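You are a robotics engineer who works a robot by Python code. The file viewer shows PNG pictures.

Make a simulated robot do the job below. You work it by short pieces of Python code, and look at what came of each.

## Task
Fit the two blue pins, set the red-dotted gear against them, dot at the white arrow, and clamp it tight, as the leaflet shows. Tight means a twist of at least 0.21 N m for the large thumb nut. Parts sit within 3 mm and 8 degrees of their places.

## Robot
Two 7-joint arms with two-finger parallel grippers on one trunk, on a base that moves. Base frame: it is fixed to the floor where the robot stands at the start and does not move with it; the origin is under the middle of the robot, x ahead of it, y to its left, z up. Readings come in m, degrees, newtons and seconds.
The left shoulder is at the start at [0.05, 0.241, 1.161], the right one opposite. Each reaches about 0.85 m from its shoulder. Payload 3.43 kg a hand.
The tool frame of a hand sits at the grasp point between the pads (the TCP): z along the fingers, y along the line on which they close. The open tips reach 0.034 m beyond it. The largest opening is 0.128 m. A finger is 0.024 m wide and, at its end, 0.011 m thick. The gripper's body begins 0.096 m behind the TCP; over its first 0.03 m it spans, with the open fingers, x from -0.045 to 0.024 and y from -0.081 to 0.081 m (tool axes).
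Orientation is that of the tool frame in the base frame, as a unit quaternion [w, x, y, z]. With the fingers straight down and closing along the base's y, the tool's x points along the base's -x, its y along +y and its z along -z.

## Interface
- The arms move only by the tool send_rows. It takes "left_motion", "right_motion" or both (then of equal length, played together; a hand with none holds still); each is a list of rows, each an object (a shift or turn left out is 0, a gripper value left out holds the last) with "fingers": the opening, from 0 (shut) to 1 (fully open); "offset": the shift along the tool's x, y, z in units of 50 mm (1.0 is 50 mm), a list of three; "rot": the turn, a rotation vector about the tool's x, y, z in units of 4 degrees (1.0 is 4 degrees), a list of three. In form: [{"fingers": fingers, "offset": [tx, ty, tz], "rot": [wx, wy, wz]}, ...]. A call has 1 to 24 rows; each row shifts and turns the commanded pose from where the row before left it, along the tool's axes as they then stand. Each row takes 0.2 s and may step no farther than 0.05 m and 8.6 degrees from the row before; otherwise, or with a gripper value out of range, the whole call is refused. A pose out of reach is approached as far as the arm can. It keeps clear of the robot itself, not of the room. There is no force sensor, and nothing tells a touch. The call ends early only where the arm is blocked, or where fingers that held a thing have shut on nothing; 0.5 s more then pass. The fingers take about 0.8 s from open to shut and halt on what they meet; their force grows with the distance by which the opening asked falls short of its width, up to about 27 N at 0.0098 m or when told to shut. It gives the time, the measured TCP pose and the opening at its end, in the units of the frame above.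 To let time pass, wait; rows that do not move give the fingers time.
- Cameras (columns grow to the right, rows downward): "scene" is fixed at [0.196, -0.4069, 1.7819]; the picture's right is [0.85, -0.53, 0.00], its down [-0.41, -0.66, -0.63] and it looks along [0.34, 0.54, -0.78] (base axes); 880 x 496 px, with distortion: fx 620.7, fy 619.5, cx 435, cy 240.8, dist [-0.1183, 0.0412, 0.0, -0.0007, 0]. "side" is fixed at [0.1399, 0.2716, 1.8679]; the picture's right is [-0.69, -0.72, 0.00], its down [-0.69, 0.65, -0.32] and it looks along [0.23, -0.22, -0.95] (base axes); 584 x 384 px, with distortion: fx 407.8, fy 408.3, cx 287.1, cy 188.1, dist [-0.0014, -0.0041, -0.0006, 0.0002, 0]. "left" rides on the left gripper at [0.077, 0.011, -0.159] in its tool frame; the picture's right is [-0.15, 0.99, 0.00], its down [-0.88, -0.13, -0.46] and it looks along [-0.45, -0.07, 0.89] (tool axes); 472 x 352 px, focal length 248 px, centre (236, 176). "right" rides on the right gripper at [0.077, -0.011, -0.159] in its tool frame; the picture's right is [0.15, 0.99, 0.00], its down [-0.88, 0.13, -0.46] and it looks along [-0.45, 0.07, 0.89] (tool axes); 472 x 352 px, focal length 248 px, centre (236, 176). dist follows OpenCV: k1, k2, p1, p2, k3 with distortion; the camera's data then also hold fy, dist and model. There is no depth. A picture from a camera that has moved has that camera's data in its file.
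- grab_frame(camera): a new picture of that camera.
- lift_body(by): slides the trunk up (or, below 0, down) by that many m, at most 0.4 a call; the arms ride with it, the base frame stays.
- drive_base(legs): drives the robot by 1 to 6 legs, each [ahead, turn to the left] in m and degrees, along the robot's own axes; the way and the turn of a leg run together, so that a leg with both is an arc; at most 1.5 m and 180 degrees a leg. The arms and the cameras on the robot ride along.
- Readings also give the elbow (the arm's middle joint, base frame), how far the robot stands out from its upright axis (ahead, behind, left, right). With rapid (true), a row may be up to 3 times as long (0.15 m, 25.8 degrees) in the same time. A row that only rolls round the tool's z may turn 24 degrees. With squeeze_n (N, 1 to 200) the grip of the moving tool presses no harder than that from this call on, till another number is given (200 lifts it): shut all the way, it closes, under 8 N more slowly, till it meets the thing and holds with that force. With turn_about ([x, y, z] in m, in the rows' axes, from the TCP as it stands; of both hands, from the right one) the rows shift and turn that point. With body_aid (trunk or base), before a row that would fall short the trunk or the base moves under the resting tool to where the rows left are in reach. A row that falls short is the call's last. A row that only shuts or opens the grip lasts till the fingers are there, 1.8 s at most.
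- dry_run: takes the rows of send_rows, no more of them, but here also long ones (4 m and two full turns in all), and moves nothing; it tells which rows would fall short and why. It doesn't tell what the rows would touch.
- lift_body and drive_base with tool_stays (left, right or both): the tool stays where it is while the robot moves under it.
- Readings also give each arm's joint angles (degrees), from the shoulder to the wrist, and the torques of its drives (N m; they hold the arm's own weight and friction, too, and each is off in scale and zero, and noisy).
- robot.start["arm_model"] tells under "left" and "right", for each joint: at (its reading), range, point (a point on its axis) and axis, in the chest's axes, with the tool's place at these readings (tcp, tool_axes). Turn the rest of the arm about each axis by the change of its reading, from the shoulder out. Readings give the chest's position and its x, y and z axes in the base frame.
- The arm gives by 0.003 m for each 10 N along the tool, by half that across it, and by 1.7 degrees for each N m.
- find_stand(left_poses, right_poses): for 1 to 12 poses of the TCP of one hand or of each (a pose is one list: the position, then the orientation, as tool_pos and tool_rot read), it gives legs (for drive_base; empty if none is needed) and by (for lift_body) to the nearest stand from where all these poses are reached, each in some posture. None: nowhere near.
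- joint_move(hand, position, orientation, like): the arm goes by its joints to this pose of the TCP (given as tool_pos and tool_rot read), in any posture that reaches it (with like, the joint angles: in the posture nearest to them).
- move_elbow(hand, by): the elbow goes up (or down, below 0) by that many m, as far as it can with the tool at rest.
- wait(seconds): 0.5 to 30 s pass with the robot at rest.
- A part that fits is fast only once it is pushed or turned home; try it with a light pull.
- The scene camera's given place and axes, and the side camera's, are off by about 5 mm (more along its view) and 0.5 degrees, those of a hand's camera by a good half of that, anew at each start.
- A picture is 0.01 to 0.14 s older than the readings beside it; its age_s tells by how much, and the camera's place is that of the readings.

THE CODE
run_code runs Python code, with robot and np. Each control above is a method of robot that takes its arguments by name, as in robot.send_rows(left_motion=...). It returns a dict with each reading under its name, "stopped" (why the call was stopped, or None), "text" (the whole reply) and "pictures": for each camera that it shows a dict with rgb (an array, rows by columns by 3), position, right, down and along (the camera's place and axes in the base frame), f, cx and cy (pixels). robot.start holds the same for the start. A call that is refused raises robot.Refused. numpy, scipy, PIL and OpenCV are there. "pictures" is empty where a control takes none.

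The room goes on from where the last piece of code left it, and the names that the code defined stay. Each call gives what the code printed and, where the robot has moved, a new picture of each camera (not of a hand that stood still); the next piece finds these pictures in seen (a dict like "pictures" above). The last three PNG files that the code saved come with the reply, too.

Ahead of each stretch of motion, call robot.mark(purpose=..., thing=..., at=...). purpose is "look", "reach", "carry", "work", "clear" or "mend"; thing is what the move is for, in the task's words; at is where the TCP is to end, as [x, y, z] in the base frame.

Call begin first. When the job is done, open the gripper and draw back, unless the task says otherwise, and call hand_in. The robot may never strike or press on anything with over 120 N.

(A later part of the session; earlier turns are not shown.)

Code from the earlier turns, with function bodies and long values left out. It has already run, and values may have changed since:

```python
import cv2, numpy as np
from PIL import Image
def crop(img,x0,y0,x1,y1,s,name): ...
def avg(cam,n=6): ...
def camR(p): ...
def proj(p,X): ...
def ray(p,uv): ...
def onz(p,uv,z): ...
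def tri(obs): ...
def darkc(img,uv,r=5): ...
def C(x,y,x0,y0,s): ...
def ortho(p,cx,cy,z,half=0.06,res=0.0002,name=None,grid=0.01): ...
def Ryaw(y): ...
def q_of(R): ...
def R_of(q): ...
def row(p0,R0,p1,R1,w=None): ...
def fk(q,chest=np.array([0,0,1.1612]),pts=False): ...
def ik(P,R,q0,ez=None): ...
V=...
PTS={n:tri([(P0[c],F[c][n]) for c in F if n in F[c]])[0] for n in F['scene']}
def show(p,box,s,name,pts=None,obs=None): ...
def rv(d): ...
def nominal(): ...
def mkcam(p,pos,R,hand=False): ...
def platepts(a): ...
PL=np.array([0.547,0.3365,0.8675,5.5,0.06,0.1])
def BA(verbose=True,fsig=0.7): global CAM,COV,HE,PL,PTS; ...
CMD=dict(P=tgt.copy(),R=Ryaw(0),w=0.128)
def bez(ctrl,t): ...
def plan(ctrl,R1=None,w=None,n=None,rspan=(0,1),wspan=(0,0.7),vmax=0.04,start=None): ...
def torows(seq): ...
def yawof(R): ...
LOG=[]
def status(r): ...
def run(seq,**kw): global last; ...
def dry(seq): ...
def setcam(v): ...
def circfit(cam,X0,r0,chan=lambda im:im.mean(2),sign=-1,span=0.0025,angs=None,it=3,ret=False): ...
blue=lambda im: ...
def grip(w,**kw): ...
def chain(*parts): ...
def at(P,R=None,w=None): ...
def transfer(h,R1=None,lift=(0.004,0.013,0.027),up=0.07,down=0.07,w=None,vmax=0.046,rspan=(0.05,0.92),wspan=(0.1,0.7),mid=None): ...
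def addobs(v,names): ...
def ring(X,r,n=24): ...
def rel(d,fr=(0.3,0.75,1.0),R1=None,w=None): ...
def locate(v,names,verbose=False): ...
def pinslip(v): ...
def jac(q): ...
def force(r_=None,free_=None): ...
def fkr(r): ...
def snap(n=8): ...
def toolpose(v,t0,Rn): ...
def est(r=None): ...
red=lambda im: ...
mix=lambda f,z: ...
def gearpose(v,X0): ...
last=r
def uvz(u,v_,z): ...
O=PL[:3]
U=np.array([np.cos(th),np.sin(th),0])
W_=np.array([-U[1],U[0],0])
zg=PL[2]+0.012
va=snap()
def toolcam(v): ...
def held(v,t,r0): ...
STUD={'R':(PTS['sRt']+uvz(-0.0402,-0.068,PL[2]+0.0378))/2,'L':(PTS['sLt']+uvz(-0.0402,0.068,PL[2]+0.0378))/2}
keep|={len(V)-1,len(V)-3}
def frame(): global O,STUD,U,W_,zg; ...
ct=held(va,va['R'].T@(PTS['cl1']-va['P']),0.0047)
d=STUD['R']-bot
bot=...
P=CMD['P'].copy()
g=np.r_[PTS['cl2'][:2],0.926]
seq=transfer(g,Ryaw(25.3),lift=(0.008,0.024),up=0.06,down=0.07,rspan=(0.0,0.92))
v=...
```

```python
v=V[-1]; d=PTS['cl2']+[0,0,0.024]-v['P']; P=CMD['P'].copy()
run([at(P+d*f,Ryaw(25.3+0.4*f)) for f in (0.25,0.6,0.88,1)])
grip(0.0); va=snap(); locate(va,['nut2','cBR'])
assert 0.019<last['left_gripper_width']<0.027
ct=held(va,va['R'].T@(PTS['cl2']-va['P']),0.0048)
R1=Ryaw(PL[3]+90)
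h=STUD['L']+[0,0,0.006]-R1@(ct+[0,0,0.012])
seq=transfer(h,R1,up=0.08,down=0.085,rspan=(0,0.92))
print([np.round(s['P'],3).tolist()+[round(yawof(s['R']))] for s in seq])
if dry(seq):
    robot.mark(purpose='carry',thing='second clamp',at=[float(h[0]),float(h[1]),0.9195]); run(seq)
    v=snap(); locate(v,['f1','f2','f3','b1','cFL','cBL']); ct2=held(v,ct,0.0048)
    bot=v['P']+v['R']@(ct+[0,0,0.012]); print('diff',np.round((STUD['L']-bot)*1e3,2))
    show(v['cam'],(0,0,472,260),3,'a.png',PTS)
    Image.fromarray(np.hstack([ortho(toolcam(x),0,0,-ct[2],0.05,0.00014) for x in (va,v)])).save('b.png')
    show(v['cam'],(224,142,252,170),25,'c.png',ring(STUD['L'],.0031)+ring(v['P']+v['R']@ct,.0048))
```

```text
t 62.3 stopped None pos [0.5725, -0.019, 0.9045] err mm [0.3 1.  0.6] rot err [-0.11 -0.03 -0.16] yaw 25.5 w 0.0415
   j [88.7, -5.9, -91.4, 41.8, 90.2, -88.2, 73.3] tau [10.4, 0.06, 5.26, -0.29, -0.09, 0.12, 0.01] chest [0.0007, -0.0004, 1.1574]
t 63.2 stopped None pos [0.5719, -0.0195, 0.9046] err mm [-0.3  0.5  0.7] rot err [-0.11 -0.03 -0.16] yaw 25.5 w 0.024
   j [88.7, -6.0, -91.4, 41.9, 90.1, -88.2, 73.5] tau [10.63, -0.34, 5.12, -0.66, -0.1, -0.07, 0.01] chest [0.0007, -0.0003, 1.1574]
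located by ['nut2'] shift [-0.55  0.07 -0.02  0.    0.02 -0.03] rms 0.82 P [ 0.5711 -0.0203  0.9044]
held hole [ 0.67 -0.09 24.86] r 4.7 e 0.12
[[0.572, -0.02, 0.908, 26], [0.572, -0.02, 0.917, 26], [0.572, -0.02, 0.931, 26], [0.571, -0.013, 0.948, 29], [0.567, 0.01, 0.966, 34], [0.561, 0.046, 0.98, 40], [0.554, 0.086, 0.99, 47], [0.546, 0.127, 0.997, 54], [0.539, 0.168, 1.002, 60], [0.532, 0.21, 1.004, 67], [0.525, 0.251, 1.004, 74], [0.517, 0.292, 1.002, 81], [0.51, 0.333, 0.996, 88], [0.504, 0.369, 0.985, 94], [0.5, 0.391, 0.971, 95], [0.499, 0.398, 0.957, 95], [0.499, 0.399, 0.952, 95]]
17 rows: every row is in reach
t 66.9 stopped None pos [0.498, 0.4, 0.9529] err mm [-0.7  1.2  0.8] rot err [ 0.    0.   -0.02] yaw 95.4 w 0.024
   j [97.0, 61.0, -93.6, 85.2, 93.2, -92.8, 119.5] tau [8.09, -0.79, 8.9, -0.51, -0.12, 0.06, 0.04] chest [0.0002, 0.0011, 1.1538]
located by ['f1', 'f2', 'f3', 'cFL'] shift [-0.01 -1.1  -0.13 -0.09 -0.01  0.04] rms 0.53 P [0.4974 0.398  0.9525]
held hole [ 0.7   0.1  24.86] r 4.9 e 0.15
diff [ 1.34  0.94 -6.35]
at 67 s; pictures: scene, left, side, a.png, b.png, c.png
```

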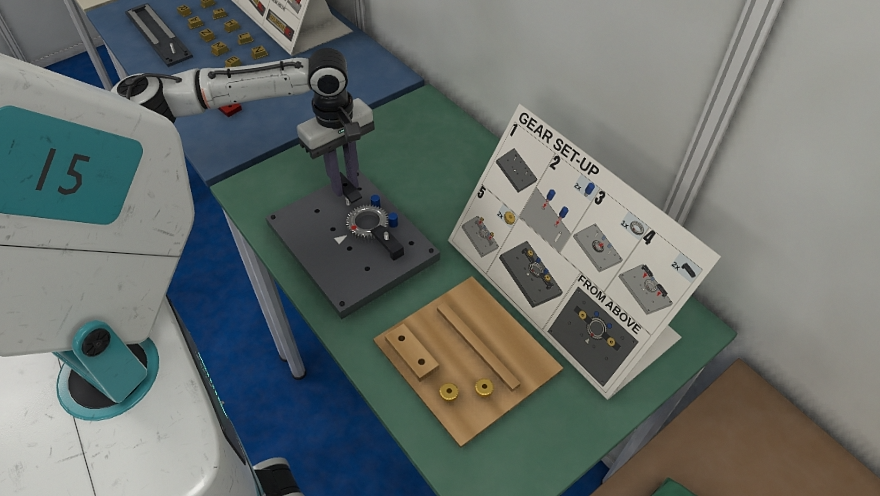

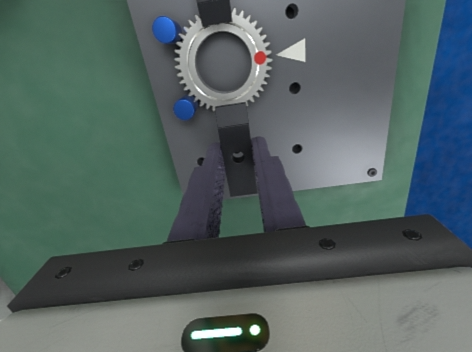

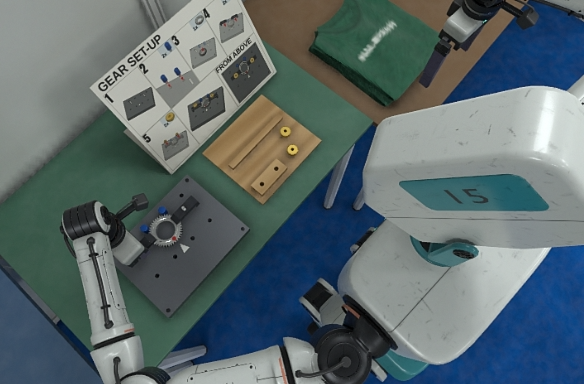

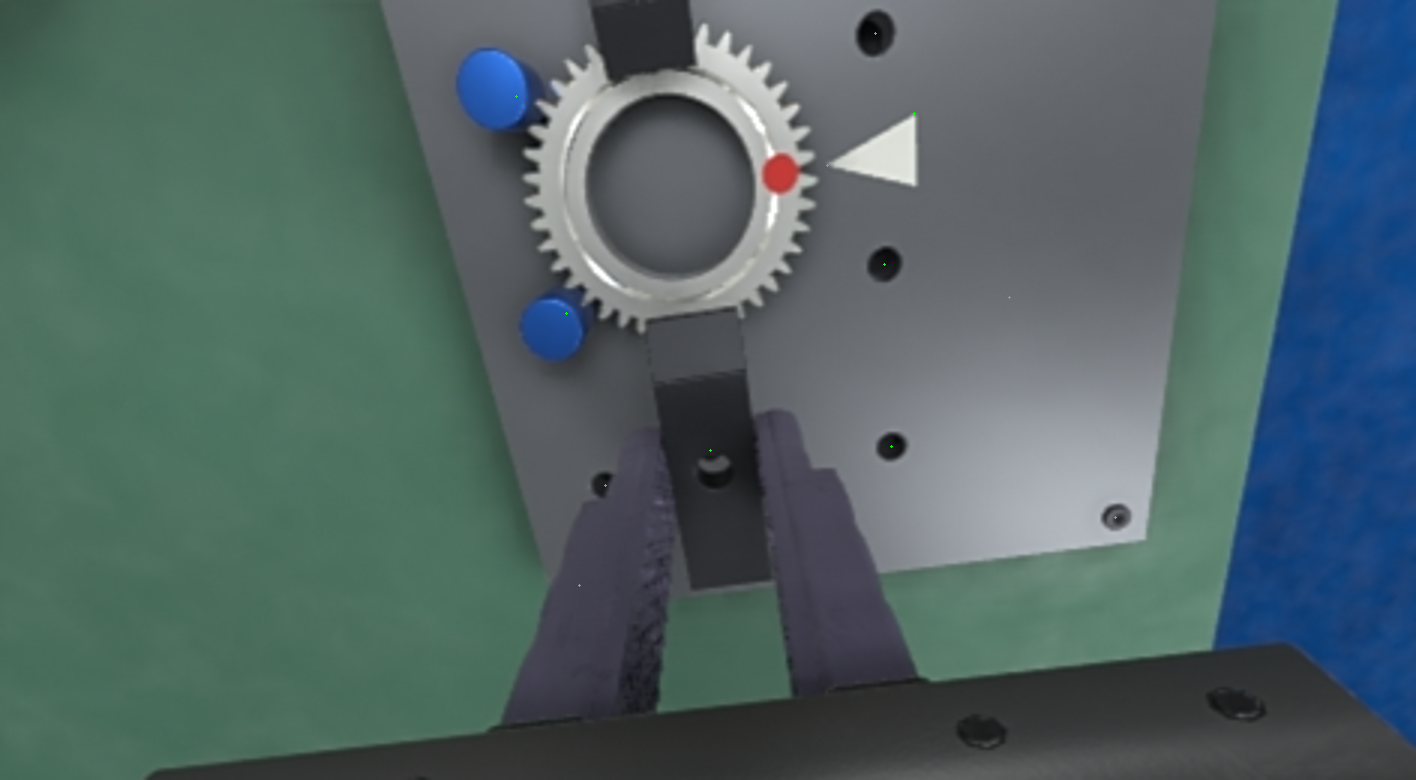

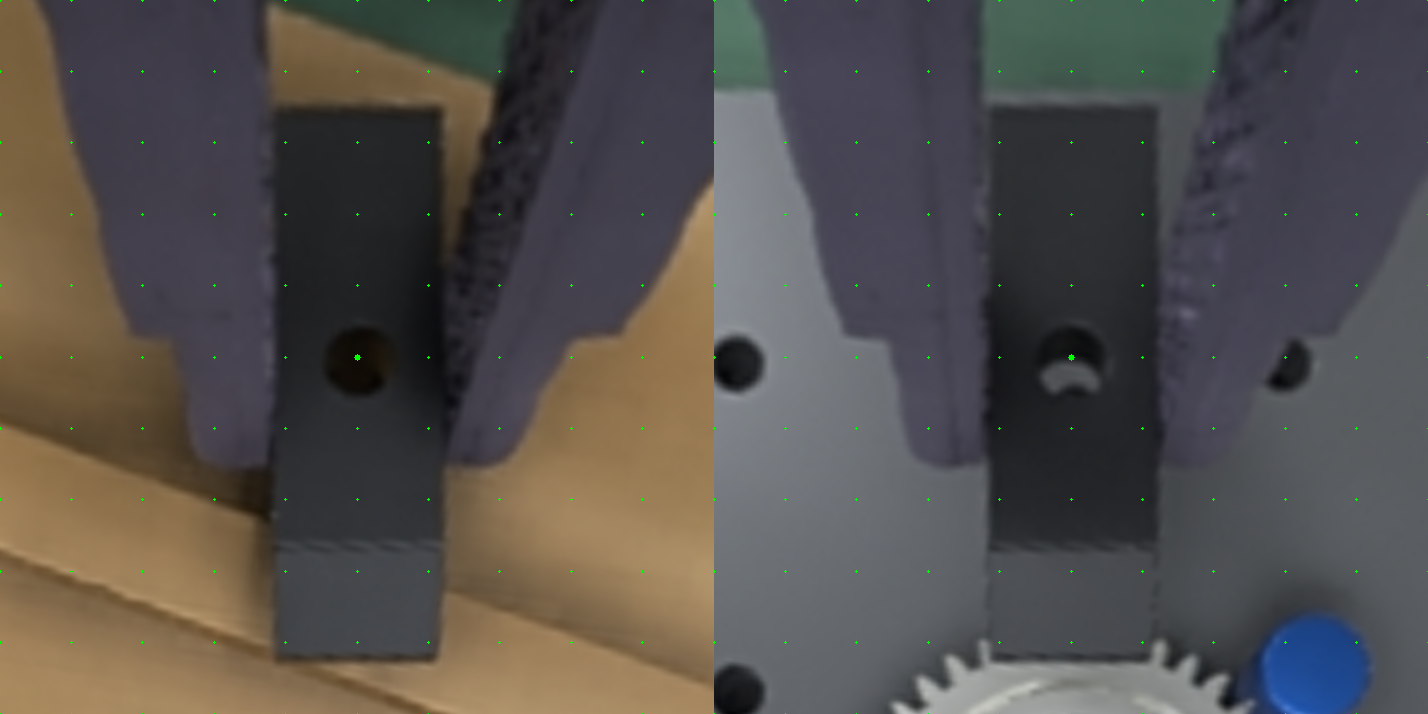

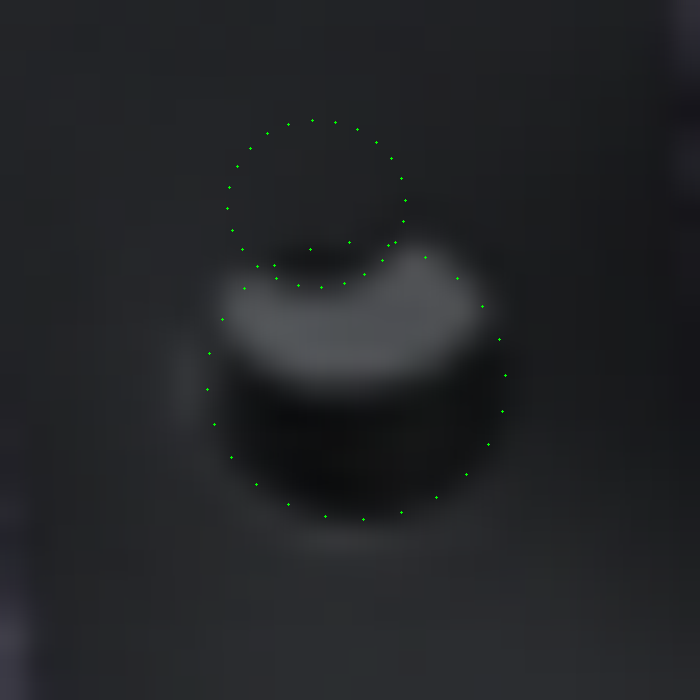

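```python
keep|={len(V)-1}
NM=['f1','f2','f3','cFL']
v=V[-1]; d=STUD['L']-(v['P']+v['R']@(ct+[0,0,0.012])); P=CMD['P'].copy(); d[2]+=0.002
run([at(P+d*[.7,.7,.45]),at(P+d)])
v=snap(); locate(v,NM); bot=v['P']+v['R']@(ct+[0,0,0.012]); d=STUD['L']-bot; print('diff',np.round(d*1e3,2))
free=np.mean([LOG[i][0]['left_joint torques'] for i in (-1,-2)],0)
if np.linalg.norm(d[:2])<0.0012:
    P=CMD['P'].copy(); c=d[:2]*0.7
    run([at(P+[*c,z]) for z in (d[2]*0.6,d[2]-0.002,d[2]-0.0045)]); force()
    v=snap(); locate(v,NM); bot=v['P']+v['R']@(ct+[0,0,0.012]); d=STUD['L']-bot; print('diff',np.round(d*1e3,2))
    if d[2]>0.0028:
        P=CMD['P'].copy(); dz=zg-bot[2]-0.001
        run([at(P+[d[0]*.7,d[1]*.7,dz*f]) for f in (0.2,0.5,0.78,0.93,1)]); force()
        v=snap(); locate(v,NM)
        bot=v['P']+v['R']@(ct+[0,0,0.012]); print('diff',np.round((STUD['L']-bot)*1e3,2),'underside over gear',(bot[2]-zg)*1e3)
show(v['cam'],(0,0,472,260),3,'a.png',PTS)
sc_=dict(CAM['scene'],rgb=avg('scene',4)['rgb']); show(sc_,(430,368,505,412),18,'b.png',ring(PTS['nut1'],.016)+ring(PTS['nut2'],.016))
print(last['text'])
```

```text
t 67.6 stopped None pos [0.5005, 0.4003, 0.9472] err mm [ 0.4  0.5 -0.6] rot err [ 0.08  0.08 -0.02] yaw 95.4 w 0.024
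   j [96.3, 60.8, -93.7, 84.4, 92.9, -92.2, 118.9] tau [8.1, -1.19, 9.06, -0.7, -0.11, 0.09, -0.05] chest [0.0003, 0.0011, 1.1538]
located by ['f1', 'f2'] shift [ 0.01 -1.2  -0.22 -0.09 -0.01  0.04] rms 0.71 P [0.4999 0.3995 0.9469]
diff [-1.12 -0.63 -0.79]
time: 67.6
left_tool_pos: [0.5005, 0.4003, 0.9472]
left_tool_rot: [0.0, 0.739, -0.673, -0.001]
left_gripper_width: 0.024
left_joint angles: [96.3, 60.8, -93.7, 84.4, 92.9, -92.2, 118.9]
left_joint torques: [8.1, -1.19, 9.06, -0.7, -0.11, 0.09, -0.05]
left_elbow: [0.2159, 0.5027, 1.1715]
right_tool_pos: [0.2964, -0.3718, 1.1155]
right_tool_rot: [0.0, 0.0, 1.0, 0.001]
right_gripper_width: 0.1282
right_joint angles: [11.3, 114.5, 15.4, 119.5, -55.0, 99.8, -146.5]
right_joint torques: [5.01, 12.82, 5.19, -4.14, 0.04, 0.05, 0.04]
right_elbow: [0.0456, -0.5196, 1.2864]
left joints allow a turn about the tool's z of: [290.0, -50.0]
trunk travel left (down, up): [-0.328, 0.073]
robot x, y, heading: [-0.0018, -0.0037, -0.0]
stands out: [0.568, 0.28, 0.561, 0.594]
chest position: [0.0003, 0.0011, 1.1538]
chest axes: [[1.0, 0.0, -0.0002], [0.0, 1.0, -0.0001], [0.0002, 0.0001, 1.0]]
at 68 s; pictures: scene, left, side, a.png, b.png
```

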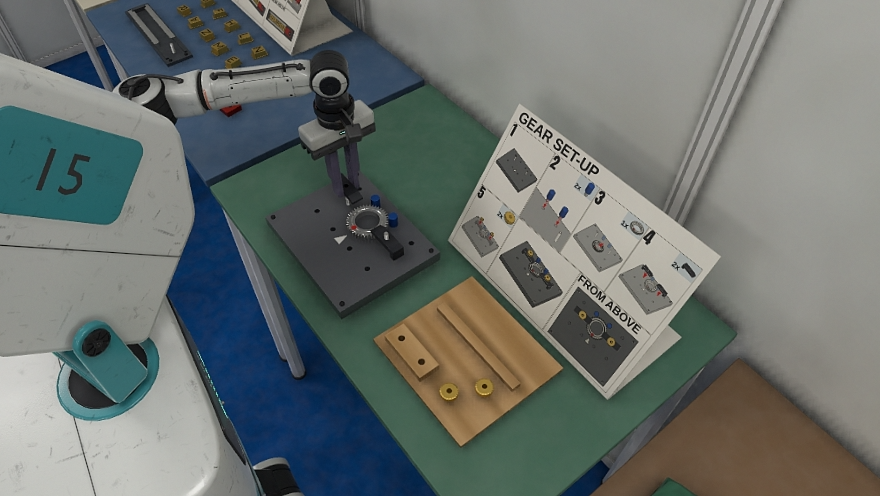

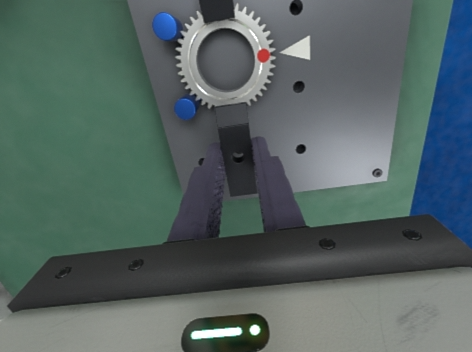

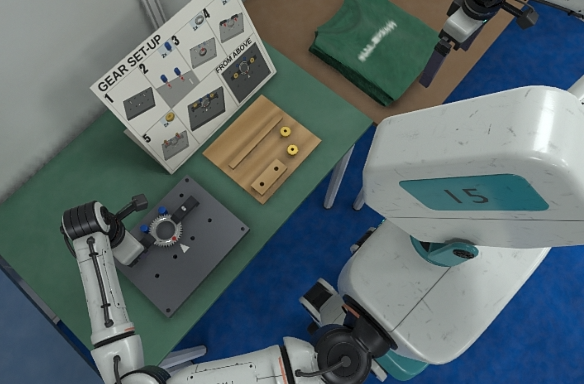

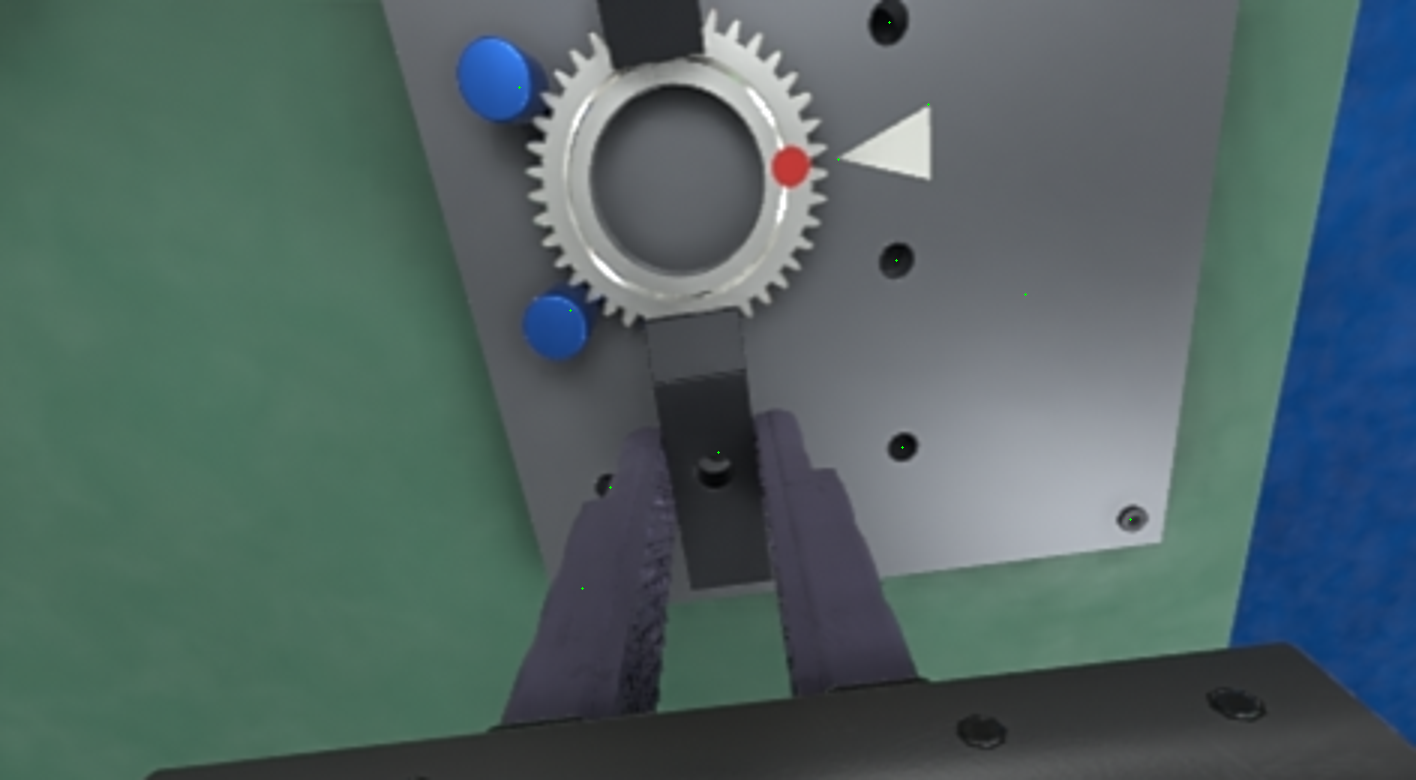

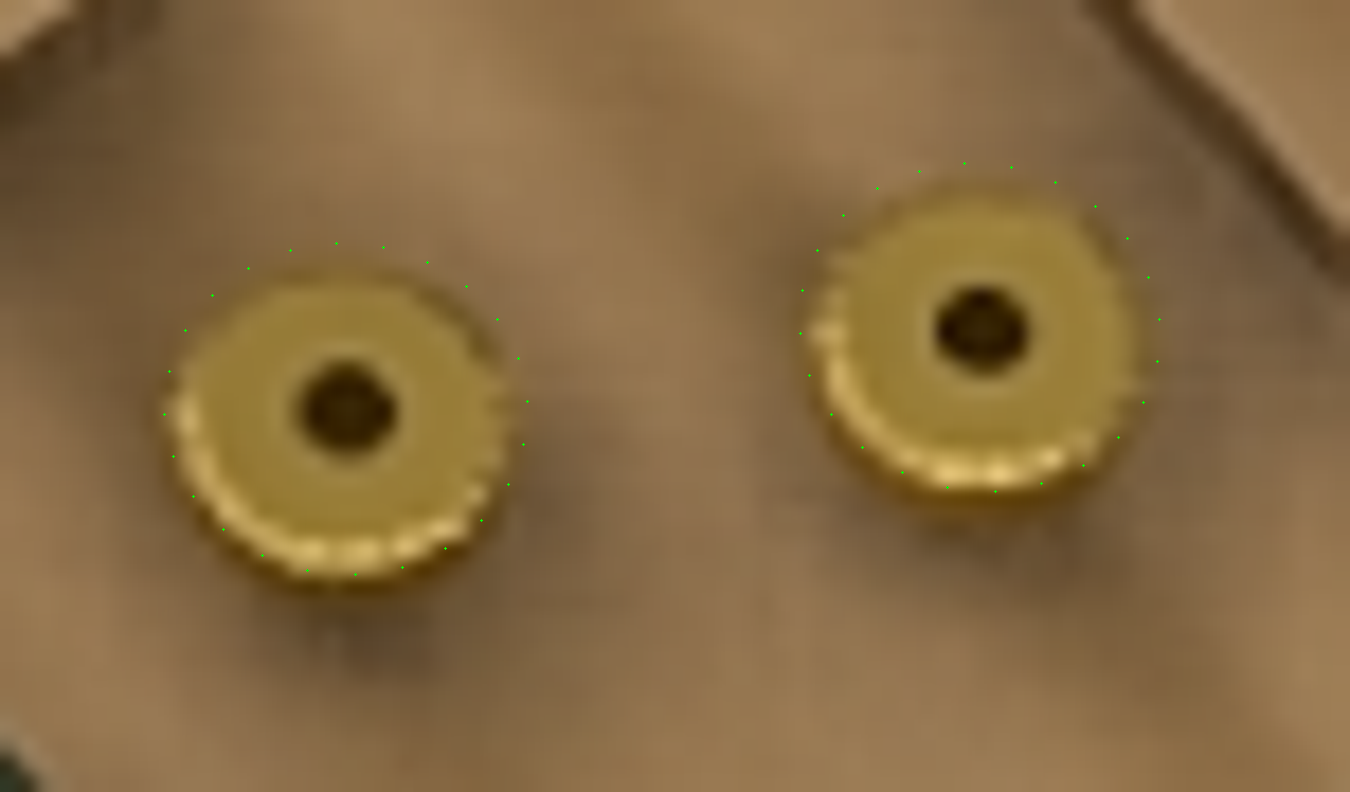

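```python
P=CMD['P'].copy(); c=d[:2]*0.8
run([at(P+[*c,z]) for z in (0,-0.002,-0.0052)]); force()
v=snap(); locate(v,NM); bot=v['P']+v['R']@(ct+[0,0,0.012]); d=STUD['L']-bot; print('diff',np.round(d*1e3,2))
if d[2]>0.0028:
    P=CMD['P'].copy(); dz=zg-bot[2]-0.001
    run([at(P+[d[0]*.7,d[1]*.7,dz*f]) for f in (0.2,0.5,0.78,0.93,1)]); force()
    v=snap(); locate(v,NM)
    bot=v['P']+v['R']@(ct+[0,0,0.012]); print('diff',np.round((STUD['L']-bot)*1e3,2),'underside over gear',(bot[2]-zg)*1e3)
show(v['cam'],(0,0,472,260),3,'a.png',PTS)
vv=V[2]; show(vv['cam'],(80,155,145,255),11,'b.png',ring(PTS['nut1'],.015)+ring(PTS['nut1']-[0,0,.008],.015)+ring(PTS['nut2']-[0,0,.017],.008))
```

```text
t 68.6 stopped None pos [0.5, 0.3983, 0.9422] err mm [ 0.8 -1.  -0.4] rot err [ 0.08  0.08 -0.02] yaw 95.4 w 0.024
   j [95.9, 60.9, -93.7, 84.9, 92.8, -91.7, 119.2] tau [8.07, -1.6, 8.92, -0.8, -0.06, 0.04, 0.0] chest [0.0003, 0.0012, 1.1538]
   F [0.1 0.2 0. ]
located by ['f1', 'f2', 'cFL'] shift [-0.09 -0.35 -0.06 -0.02 -0.   -0.01] rms 0.53 P [0.4992 0.3982 0.9429]
diff [-0.44  0.69  3.27]
t 69.9 stopped None pos [0.4984, 0.4002, 0.9201] err mm [-0.5  0.5  1. ] rot err [ 0.08  0.08 -0.02] yaw 95.4 w 0.024
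   j [93.3, 61.1, -94.2, 85.1, 91.7, -88.9, 119.2] tau [7.92, -1.13, 9.02, -0.85, -0.13, 0.03, -0.03] chest [0.0002, 0.0011, 1.1538]
   F [ 0.1 -0.1  0.1]
located by ['f1', 'f2'] shift [-0.11 -1.08 -0.14 -0.04 -0.    0.06] rms 0.58 P [0.4984 0.399  0.9199]
diff [ 0.38 -0.18 26.24] underside over gear -0.42009838810486144
at 70 s; pictures: scene, left, side, a.png, b.png
```

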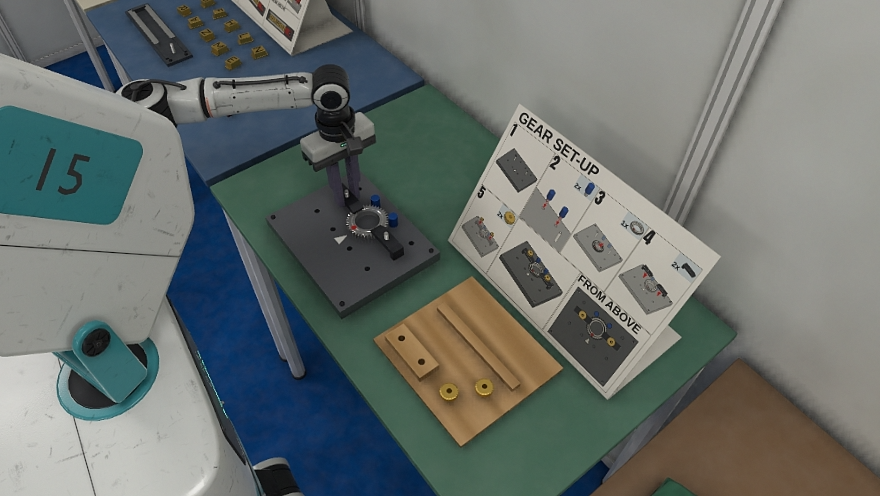

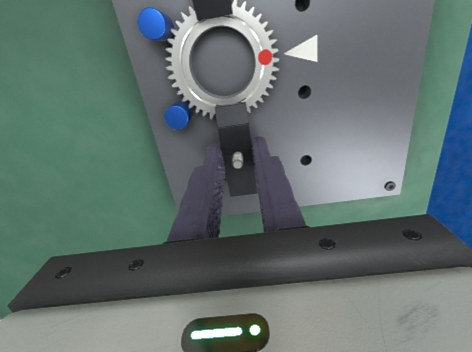

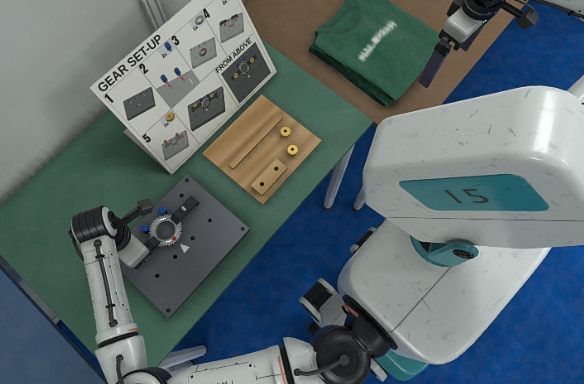

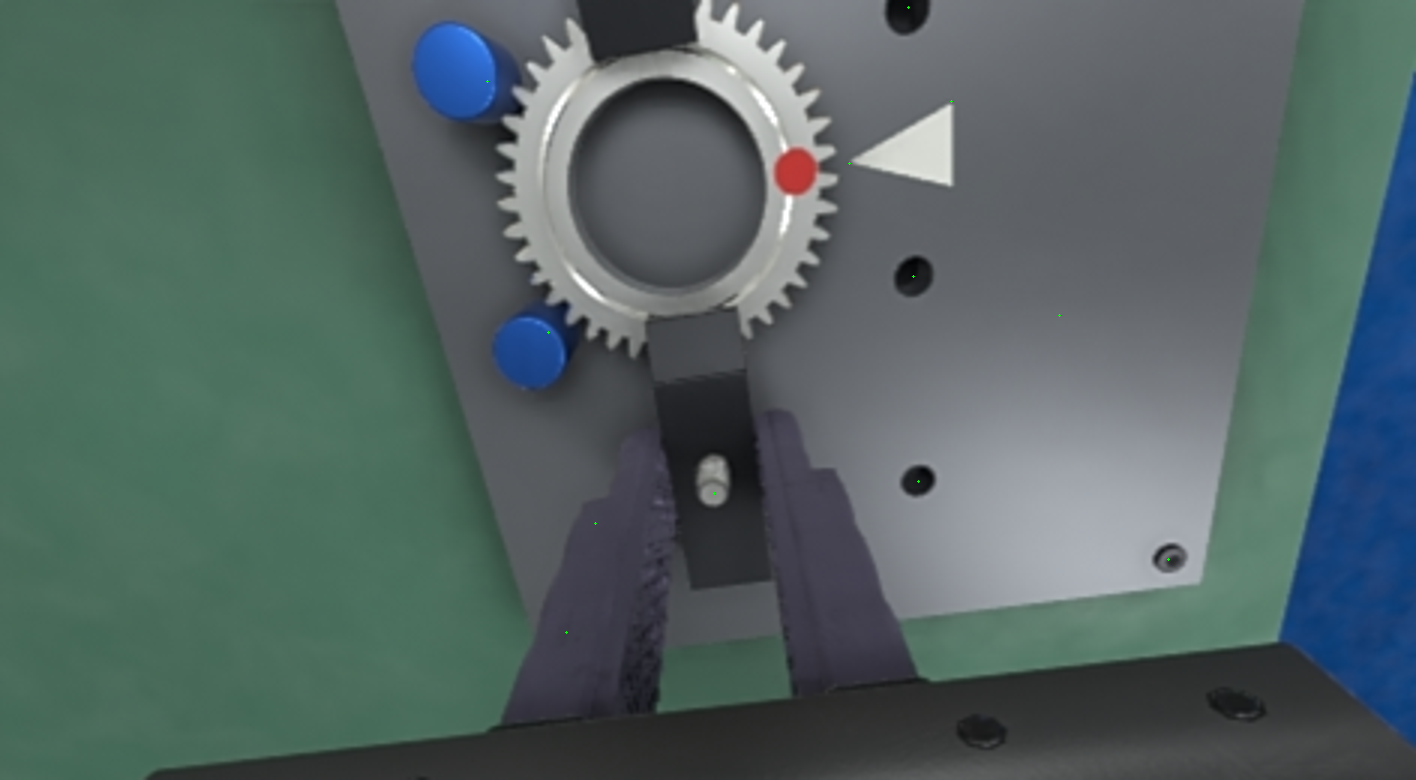

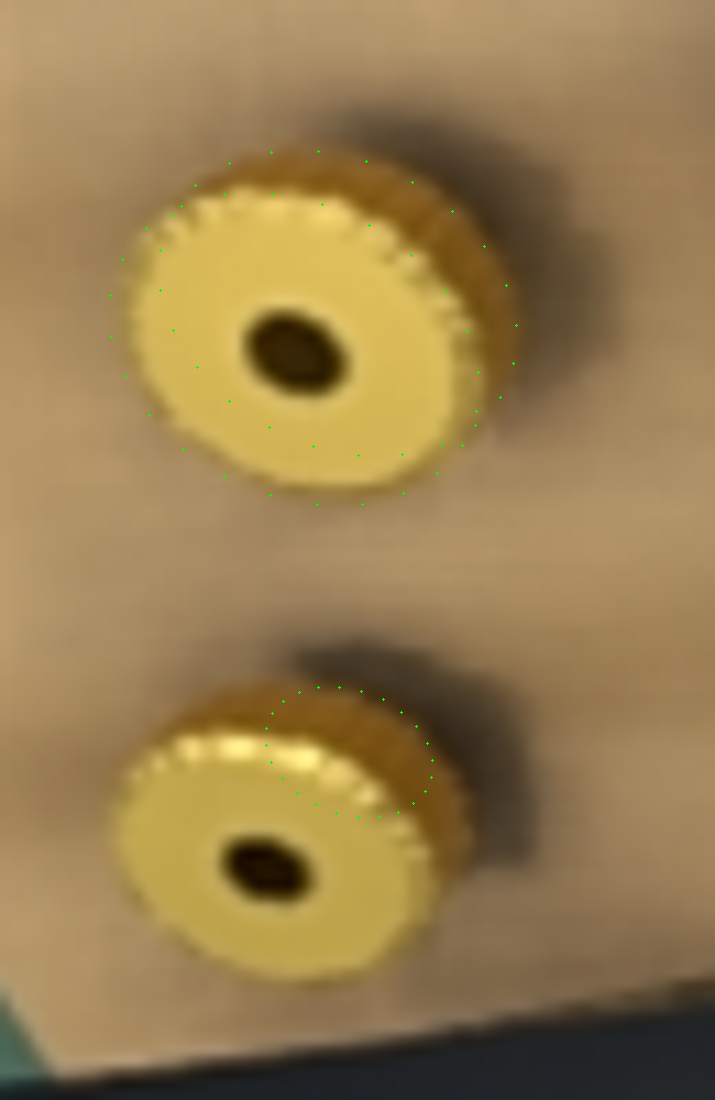

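```python
for i,vv in enumerate(V):
    if i not in keep and i!=len(V)-1 and vv['obs']: vv['obs_old']=vv['obs']; vv['obs']={}
keep|={len(V)-1}; addobs(V[-1],['sLt'])
P=CMD['P'].copy()
robot.mark(purpose='clear',thing='second clamp',at=[float(P[0]),float(P[1]),0.95])
grip(0.044)
assert last['left_gripper_width']>0.036
g=PTS['nut1']+[0,0,0.044]
seq=transfer(g,Ryaw(88),lift=(0.008,0.024),up=0.06,down=0.08)
print([np.round(s['P'],3).tolist()+[round(yawof(s['R']))] for s in seq])
if dry(seq):
    robot.mark(purpose='reach',thing='first thumb nut',at=(PTS['nut1']+[0,0,0.022]).tolist()); run(seq)
    v=snap(); locate(v,['nut1','nut2'])
    show(v['cam'],(0,0,472,260),3,'a.png',PTS); print(np.round(v['R'].T@(PTS['nut1']-v['P'])*1e3,2)); ortho(toolcam(v),0,0,PTS['nut1'][2]-v['P'][2],0.05,0.0001,'b.png')
```

```text
sLt [0.24 0.02] r 3.41 e 0.08; 
t 70.7 stopped None pos [0.4985, 0.4002, 0.9202] err mm [-0.4  0.5  1.1] rot err [ 0.08  0.08 -0.02] yaw 95.4 w 0.044
   j [93.2, 61.1, -94.1, 85.0, 91.7, -88.9, 119.2] tau [7.65, -1.11, 8.31, -0.6, -0.09, 0.01, 0.02] chest [0.0001, 0.001, 1.1538]
[[0.499, 0.4, 0.927, 95], [0.499, 0.4, 0.943, 95], [0.498, 0.389, 0.958, 95], [0.495, 0.361, 0.969, 95], [0.49, 0.321, 0.977, 94], [0.485, 0.278, 0.981, 93], [0.481, 0.235, 0.983, 93], [0.476, 0.192, 0.983, 92], [0.471, 0.149, 0.981, 91], [0.466, 0.106, 0.977, 90], [0.461, 0.063, 0.971, 90], [0.457, 0.021, 0.963, 89], [0.453, -0.016, 0.95, 88], [0.45, -0.039, 0.935, 88], [0.449, -0.048, 0.922, 88], [0.449, -0.048, 0.917, 88]]
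16 rows: every row is in reach
t 74.2 stopped None pos [0.4467, -0.0476, 0.9166] err mm [-2.3  0.7  0.1] rot err [0.25 0.24 0.06] yaw 88.1 w 0.044
   j [92.4, 3.3, -94.4, 80.4, 93.3, -86.4, 165.0] tau [9.03, 0.65, 8.2, -0.74, -0.15, 0.14, 0.01] chest [-0.0005, 0.0016, 1.1603]
located by ['nut1', 'nut2'] shift [ 0.07 -0.59 -0.16 -0.02 -0.   -0.01] rms 0.64 P [ 0.4463 -0.0477  0.9164]
[ 0.61 -2.84 43.87]
at 74 s; pictures: scene, left, side, a.png, b.png
```

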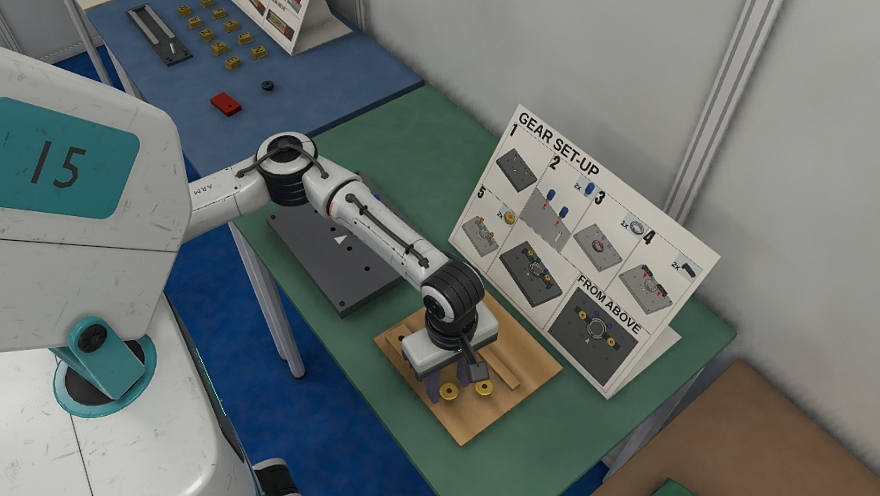

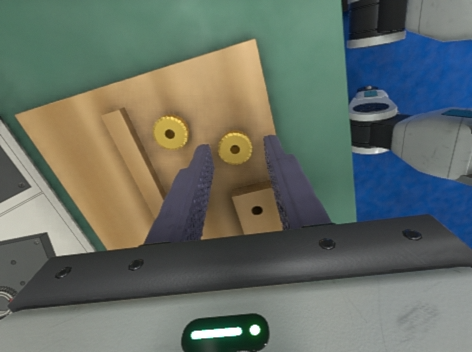

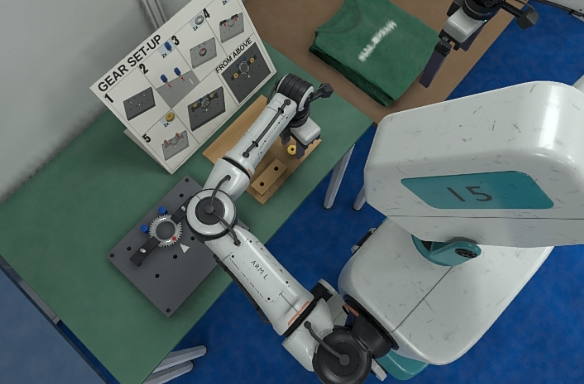

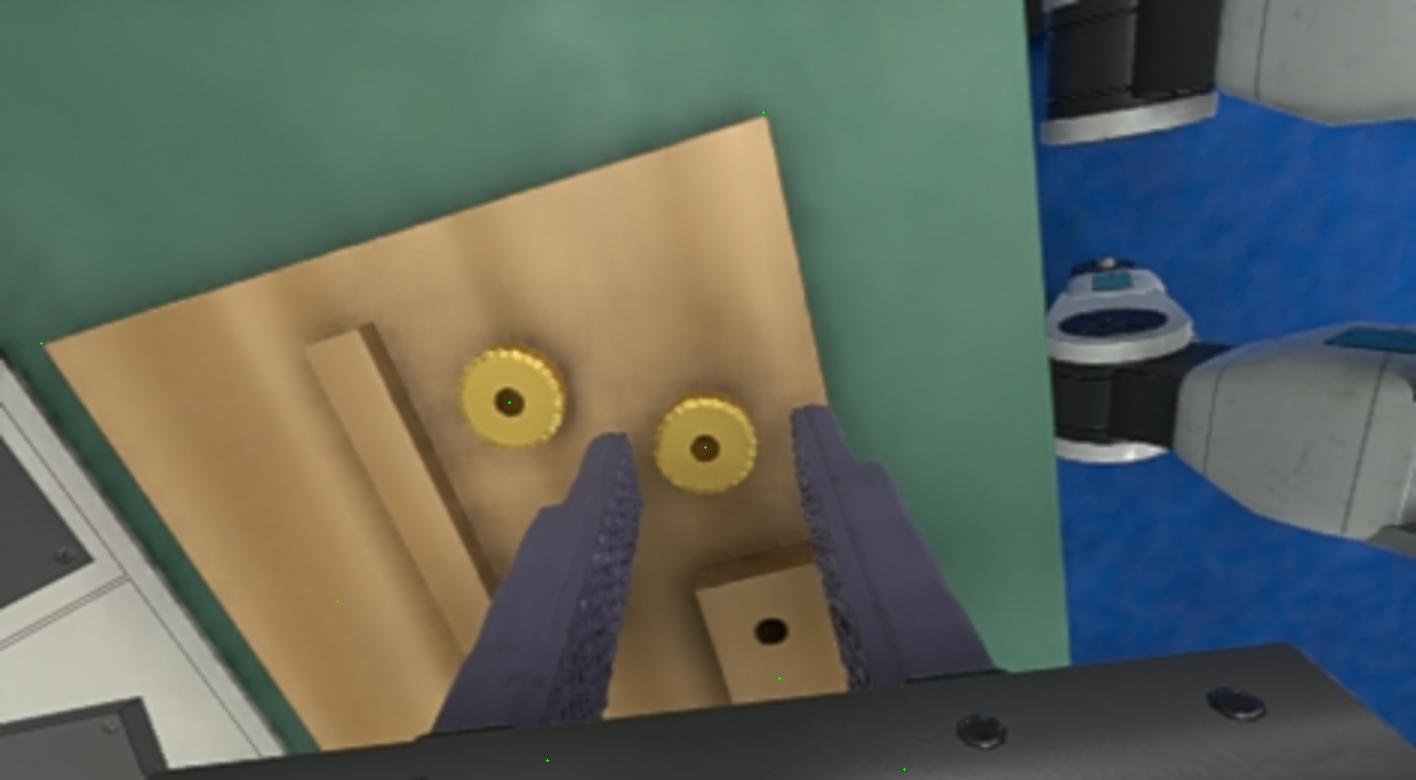

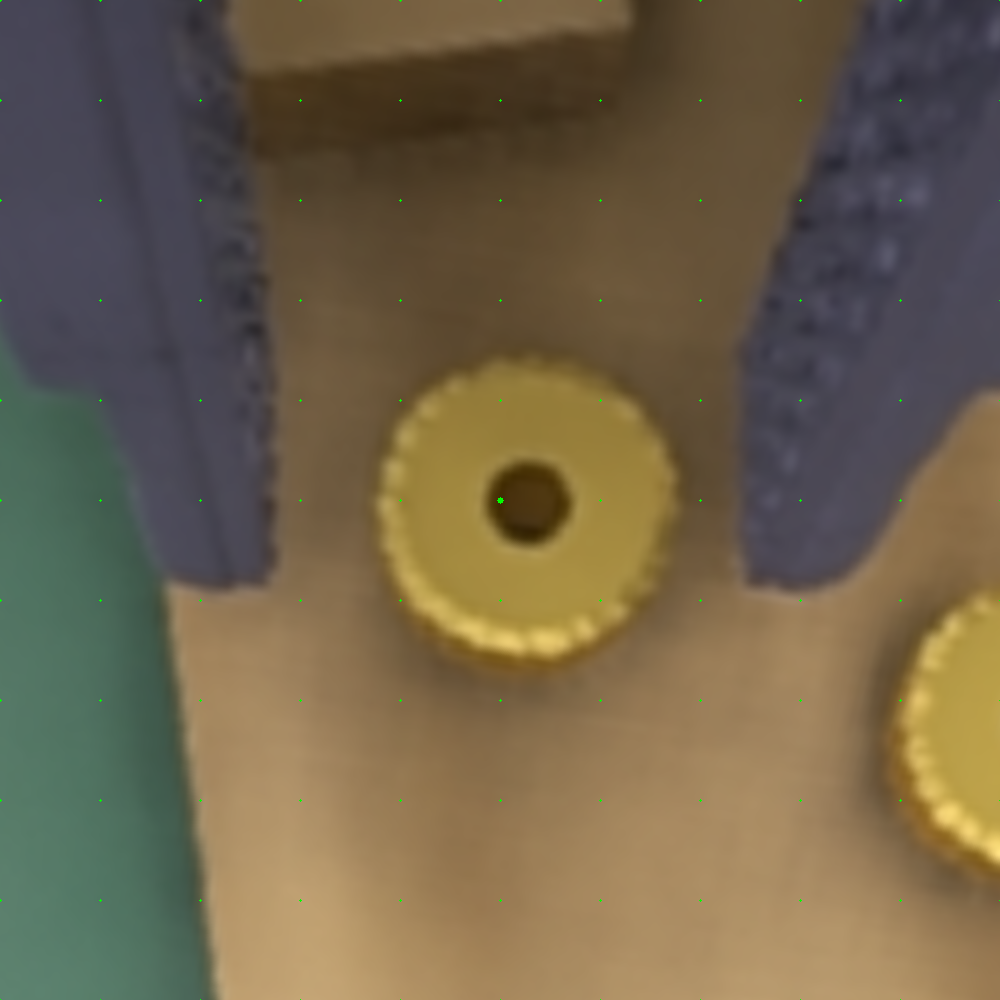

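```python
v=V[-1]; v['obs']['tFR']=C(765,115,0,0,3); v['obs']['tBR']=C(44,346,0,0,3); keep|={len(V)-1}
BA(); frame()
d=PTS['nut1']+[0,0,0.0215]-v['P']; P=CMD['P'].copy(); print(d); d[:2]*=0.8
run([at(P+d*f) for f in (0.25,0.6,0.88,1)])
v=snap(); locate(v,['nut1','nut2']); nt=held(v,v['R'].T@(PTS['nut1']-v['P']),0.004)
```

```text
he [ 0.32 -0.51 -1.37  0.21 -0.02  0.06] +- [0.26 0.21 0.65 0.04 0.06 0.04]
fixed [-0.35  0.93 -1.76  0.17 -0.2  -0.14 -0.89 -3.71 -3.37  0.23  0.2  -0.36]
plate [0.5452 0.3347 0.8723 5.3483 0.0601 0.1001] [0.16 0.14 0.67 0.04 0.05 0.09]
cBL [0.5512 0.4638 0.8736] [0.65 0.62 1.58]; cBR [0.575  0.2088 0.8737] [0.33 0.33 0.84]; cFR [0.3799 0.1907 0.8736] [0.24 0.31 0.89]; cFL [0.3561 0.4454 0.8741] [0.35 0.41 0.98]; dot [0.4079 0.3647 0.8847] [0.33 0.46 1.05]; atip [0.4608 0.327  0.8725] [0.46 0.46 1.14]; aR [0.4363 0.3149 0.8718] [0.38 0.43 1.1 ]; sLt [0.4985 0.3987 0.91  ] [0.23 0.3  0.88]; sRt [0.5115 0.263  0.9099] [0.27 0.31 0.91]; pin1 [0.4335 0.0761 0.8964] [0.35 0.28 0.93]; pin2 [0.4384 0.0205 0.8965] [0.35 0.34 0.91]; nut1 [ 0.4485 -0.0479  0.8734] [0.22 0.25 0.74]; nut2 [ 0.5003 -0.0715  0.8735] [0.26 0.27 0.74]; cl1 [0.5241 0.0551 0.8803] [0.38 0.27 1.03]; cl2 [ 0.5701 -0.021   0.8804] [0.52 0.45 1.  ]; tFL [0.3961 0.1098 0.8543] [0.29 0.28 1.  ]; tBL [0.6141 0.1305 0.8556] [0.94 0.47 1.56]; tBR [ 0.6361 -0.1085  0.8561] [0.61 0.4  0.97]; tFR [ 0.418  -0.1292  0.8559] [0.28 0.32 0.8 ]; 
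scene rms 0.14 {'atip': [0.7, -0.2]}
side rms 0.14 {'tBL': [-0.5, 0.0]}
0 rms 0.11 {}
1 rms 0.16 {}
2 rms 0.13 {}
3 rms 0.14 {}
4 rms 0.09 {}
5 rms 0.1 {}
6 rms 0.08 {}
7 rms 0.08 {}
8 rms 0.11 {}
9 rms 0.14 {}
10 rms 0.06 {}
11 rms 0.05 {}
12 rms 0.1 {}
13 rms 0.08 {}
fing rms 0.66 {1: [0.8, 0.2], 2: [-0.9, 0.5], 3: [-1.0, 1.3]}
last poses [-0.07 -0.21 -0.02 -0.01 -0.    0.03  0.04 -0.08 -0.01 -0.01 -0.01 -0.  ]
[ 0.00224675 -0.00072231 -0.02164078]
t 75.5 stopped None pos [0.4487, -0.0486, 0.8956] err mm [-2.1  0.3  0.7] rot err [0.09 0.24 0.06] yaw 88.1 w 0.044
   j [90.2, 2.9, -95.6, 79.4, 91.3, -84.6, 164.5] tau [8.87, 0.46, 7.83, -0.55, -0.16, 0.12, -0.01] chest [-0.0006, 0.0016, 1.1603]
located by ['nut1', 'nut2'] shift [ 0.19 -0.12 -0.05 -0.   -0.    0.  ] rms 0.37 P [ 0.4489 -0.0481  0.8953]
held hole [-0.27  0.42 21.89] r 4.18 e 0.05
at 75 s; pictures: scene, left, side
```

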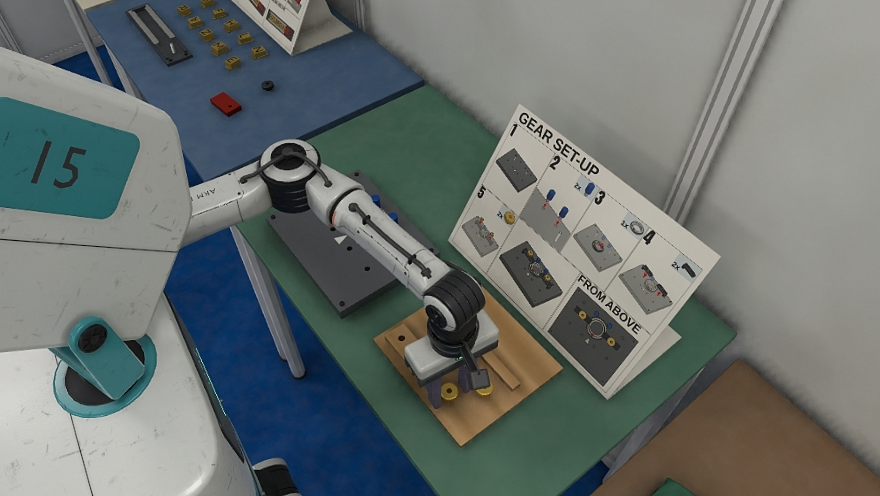

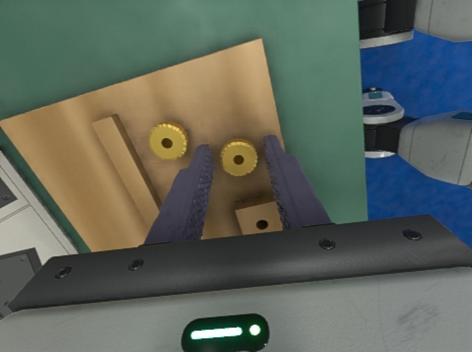

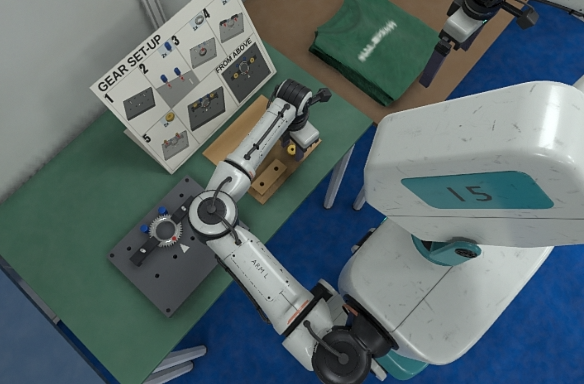

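```python
grip(0.0); va=snap(); locate(va,['nut2'])
assert 0.025<last['left_gripper_width']<0.033
nt=held(va,nt,0.0041); NH=0.017
R1=Ryaw(138)
h=STUD['L']+[0,0,0.005]-R1@(nt+[0,0,NH])
seq=transfer(h,R1,up=0.09,down=0.06,rspan=(0.1,0.99))
print([np.round(s['P'],3).tolist()+[round(yawof(s['R']))] for s in seq])
if dry(seq):
    robot.mark(purpose='carry',thing='first thumb nut',at=(h-[0,0,0.006]).tolist()); run(seq)
    v=snap(); locate(v,['f1','f2','f3','b1','cFL','cBL']); nt2=held(v,nt,0.0041)
    bot=v['P']+v['R']@(nt+[0,0,NH]); print('diff',np.round((STUD['L']-bot)*1e3,2))
    show(v['cam'],(0,0,472,260),3,'a.png',PTS)
    Image.fromarray(np.hstack([ortho(toolcam(x),0,0,-nt[2],0.03,0.0001) for x in (va,v)])).save('b.png')
    sc_=dict(CAM['scene'],rgb=avg('scene',4)['rgb']); show(sc_,(315,160,385,220),16,'c.png',[STUD['L'],bot]+ring(v['P']+v['R']@nt,.014))
```

```text
t 76.4 stopped None pos [0.4487, -0.0484, 0.8954] err mm [-2.1  0.5  0.5] rot err [0.09 0.24 0.06] yaw 88.1 w 0.0284
   j [90.1, 3.0, -95.6, 79.4, 91.3, -84.6, 164.5] tau [9.25, -0.04, 8.06, -0.77, -0.08, 0.01, -0.04] chest [-0.0006, 0.0016, 1.1603]
located by ['nut2'] shift [ 0.05 -0.15 -0.03 -0.    0.   -0.01] rms 0.28 P [ 0.4487 -0.0478  0.895 ]
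held hole [-0.27  0.09 21.89] r 4.22 e 0.04
[[0.451, -0.049, 0.899, 88], [0.451, -0.049, 0.908, 88], [0.451, -0.049, 0.922, 88], [0.451, -0.042, 0.94, 88], [0.454, -0.018, 0.958, 88], [0.458, 0.02, 0.973, 93], [0.463, 0.062, 0.983, 98], [0.467, 0.105, 0.989, 103], [0.472, 0.149, 0.993, 108], [0.477, 0.192, 0.995, 113], [0.481, 0.235, 0.995, 118], [0.486, 0.279, 0.993, 123], [0.491, 0.322, 0.988, 128], [0.495, 0.36, 0.98, 133], [0.498, 0.386, 0.97, 136], [0.499, 0.397, 0.959, 138], [0.499, 0.399, 0.954, 138]]
17 rows: every row is in reach
t 80.1 stopped None pos [0.4995, 0.3985, 0.9543] err mm [ 0.6 -0.1  0.4] rot err [-0.07  0.15 -0.09] yaw 137.9 w 0.0284
   j [96.3, 60.9, -93.3, 84.9, 92.9, -92.5, 161.9] tau [7.89, -0.88, 8.53, -0.49, -0.06, 0.1, 0.0] chest [0.0013, -0.0002, 1.1596]
located by ['f2', 'f3', 'b1', 'cBL'] shift [-0.84  0.81  0.24  0.07  0.05  0.03] rms 0.46 P [0.4986 0.3988 0.9547]
held hole [-0.24  0.06 21.89] r 4.1 e 0.04
diff [ 0.45 -0.31 -5.75]
at 80 s; pictures: scene, left, side, a.png, b.png, c.png
```

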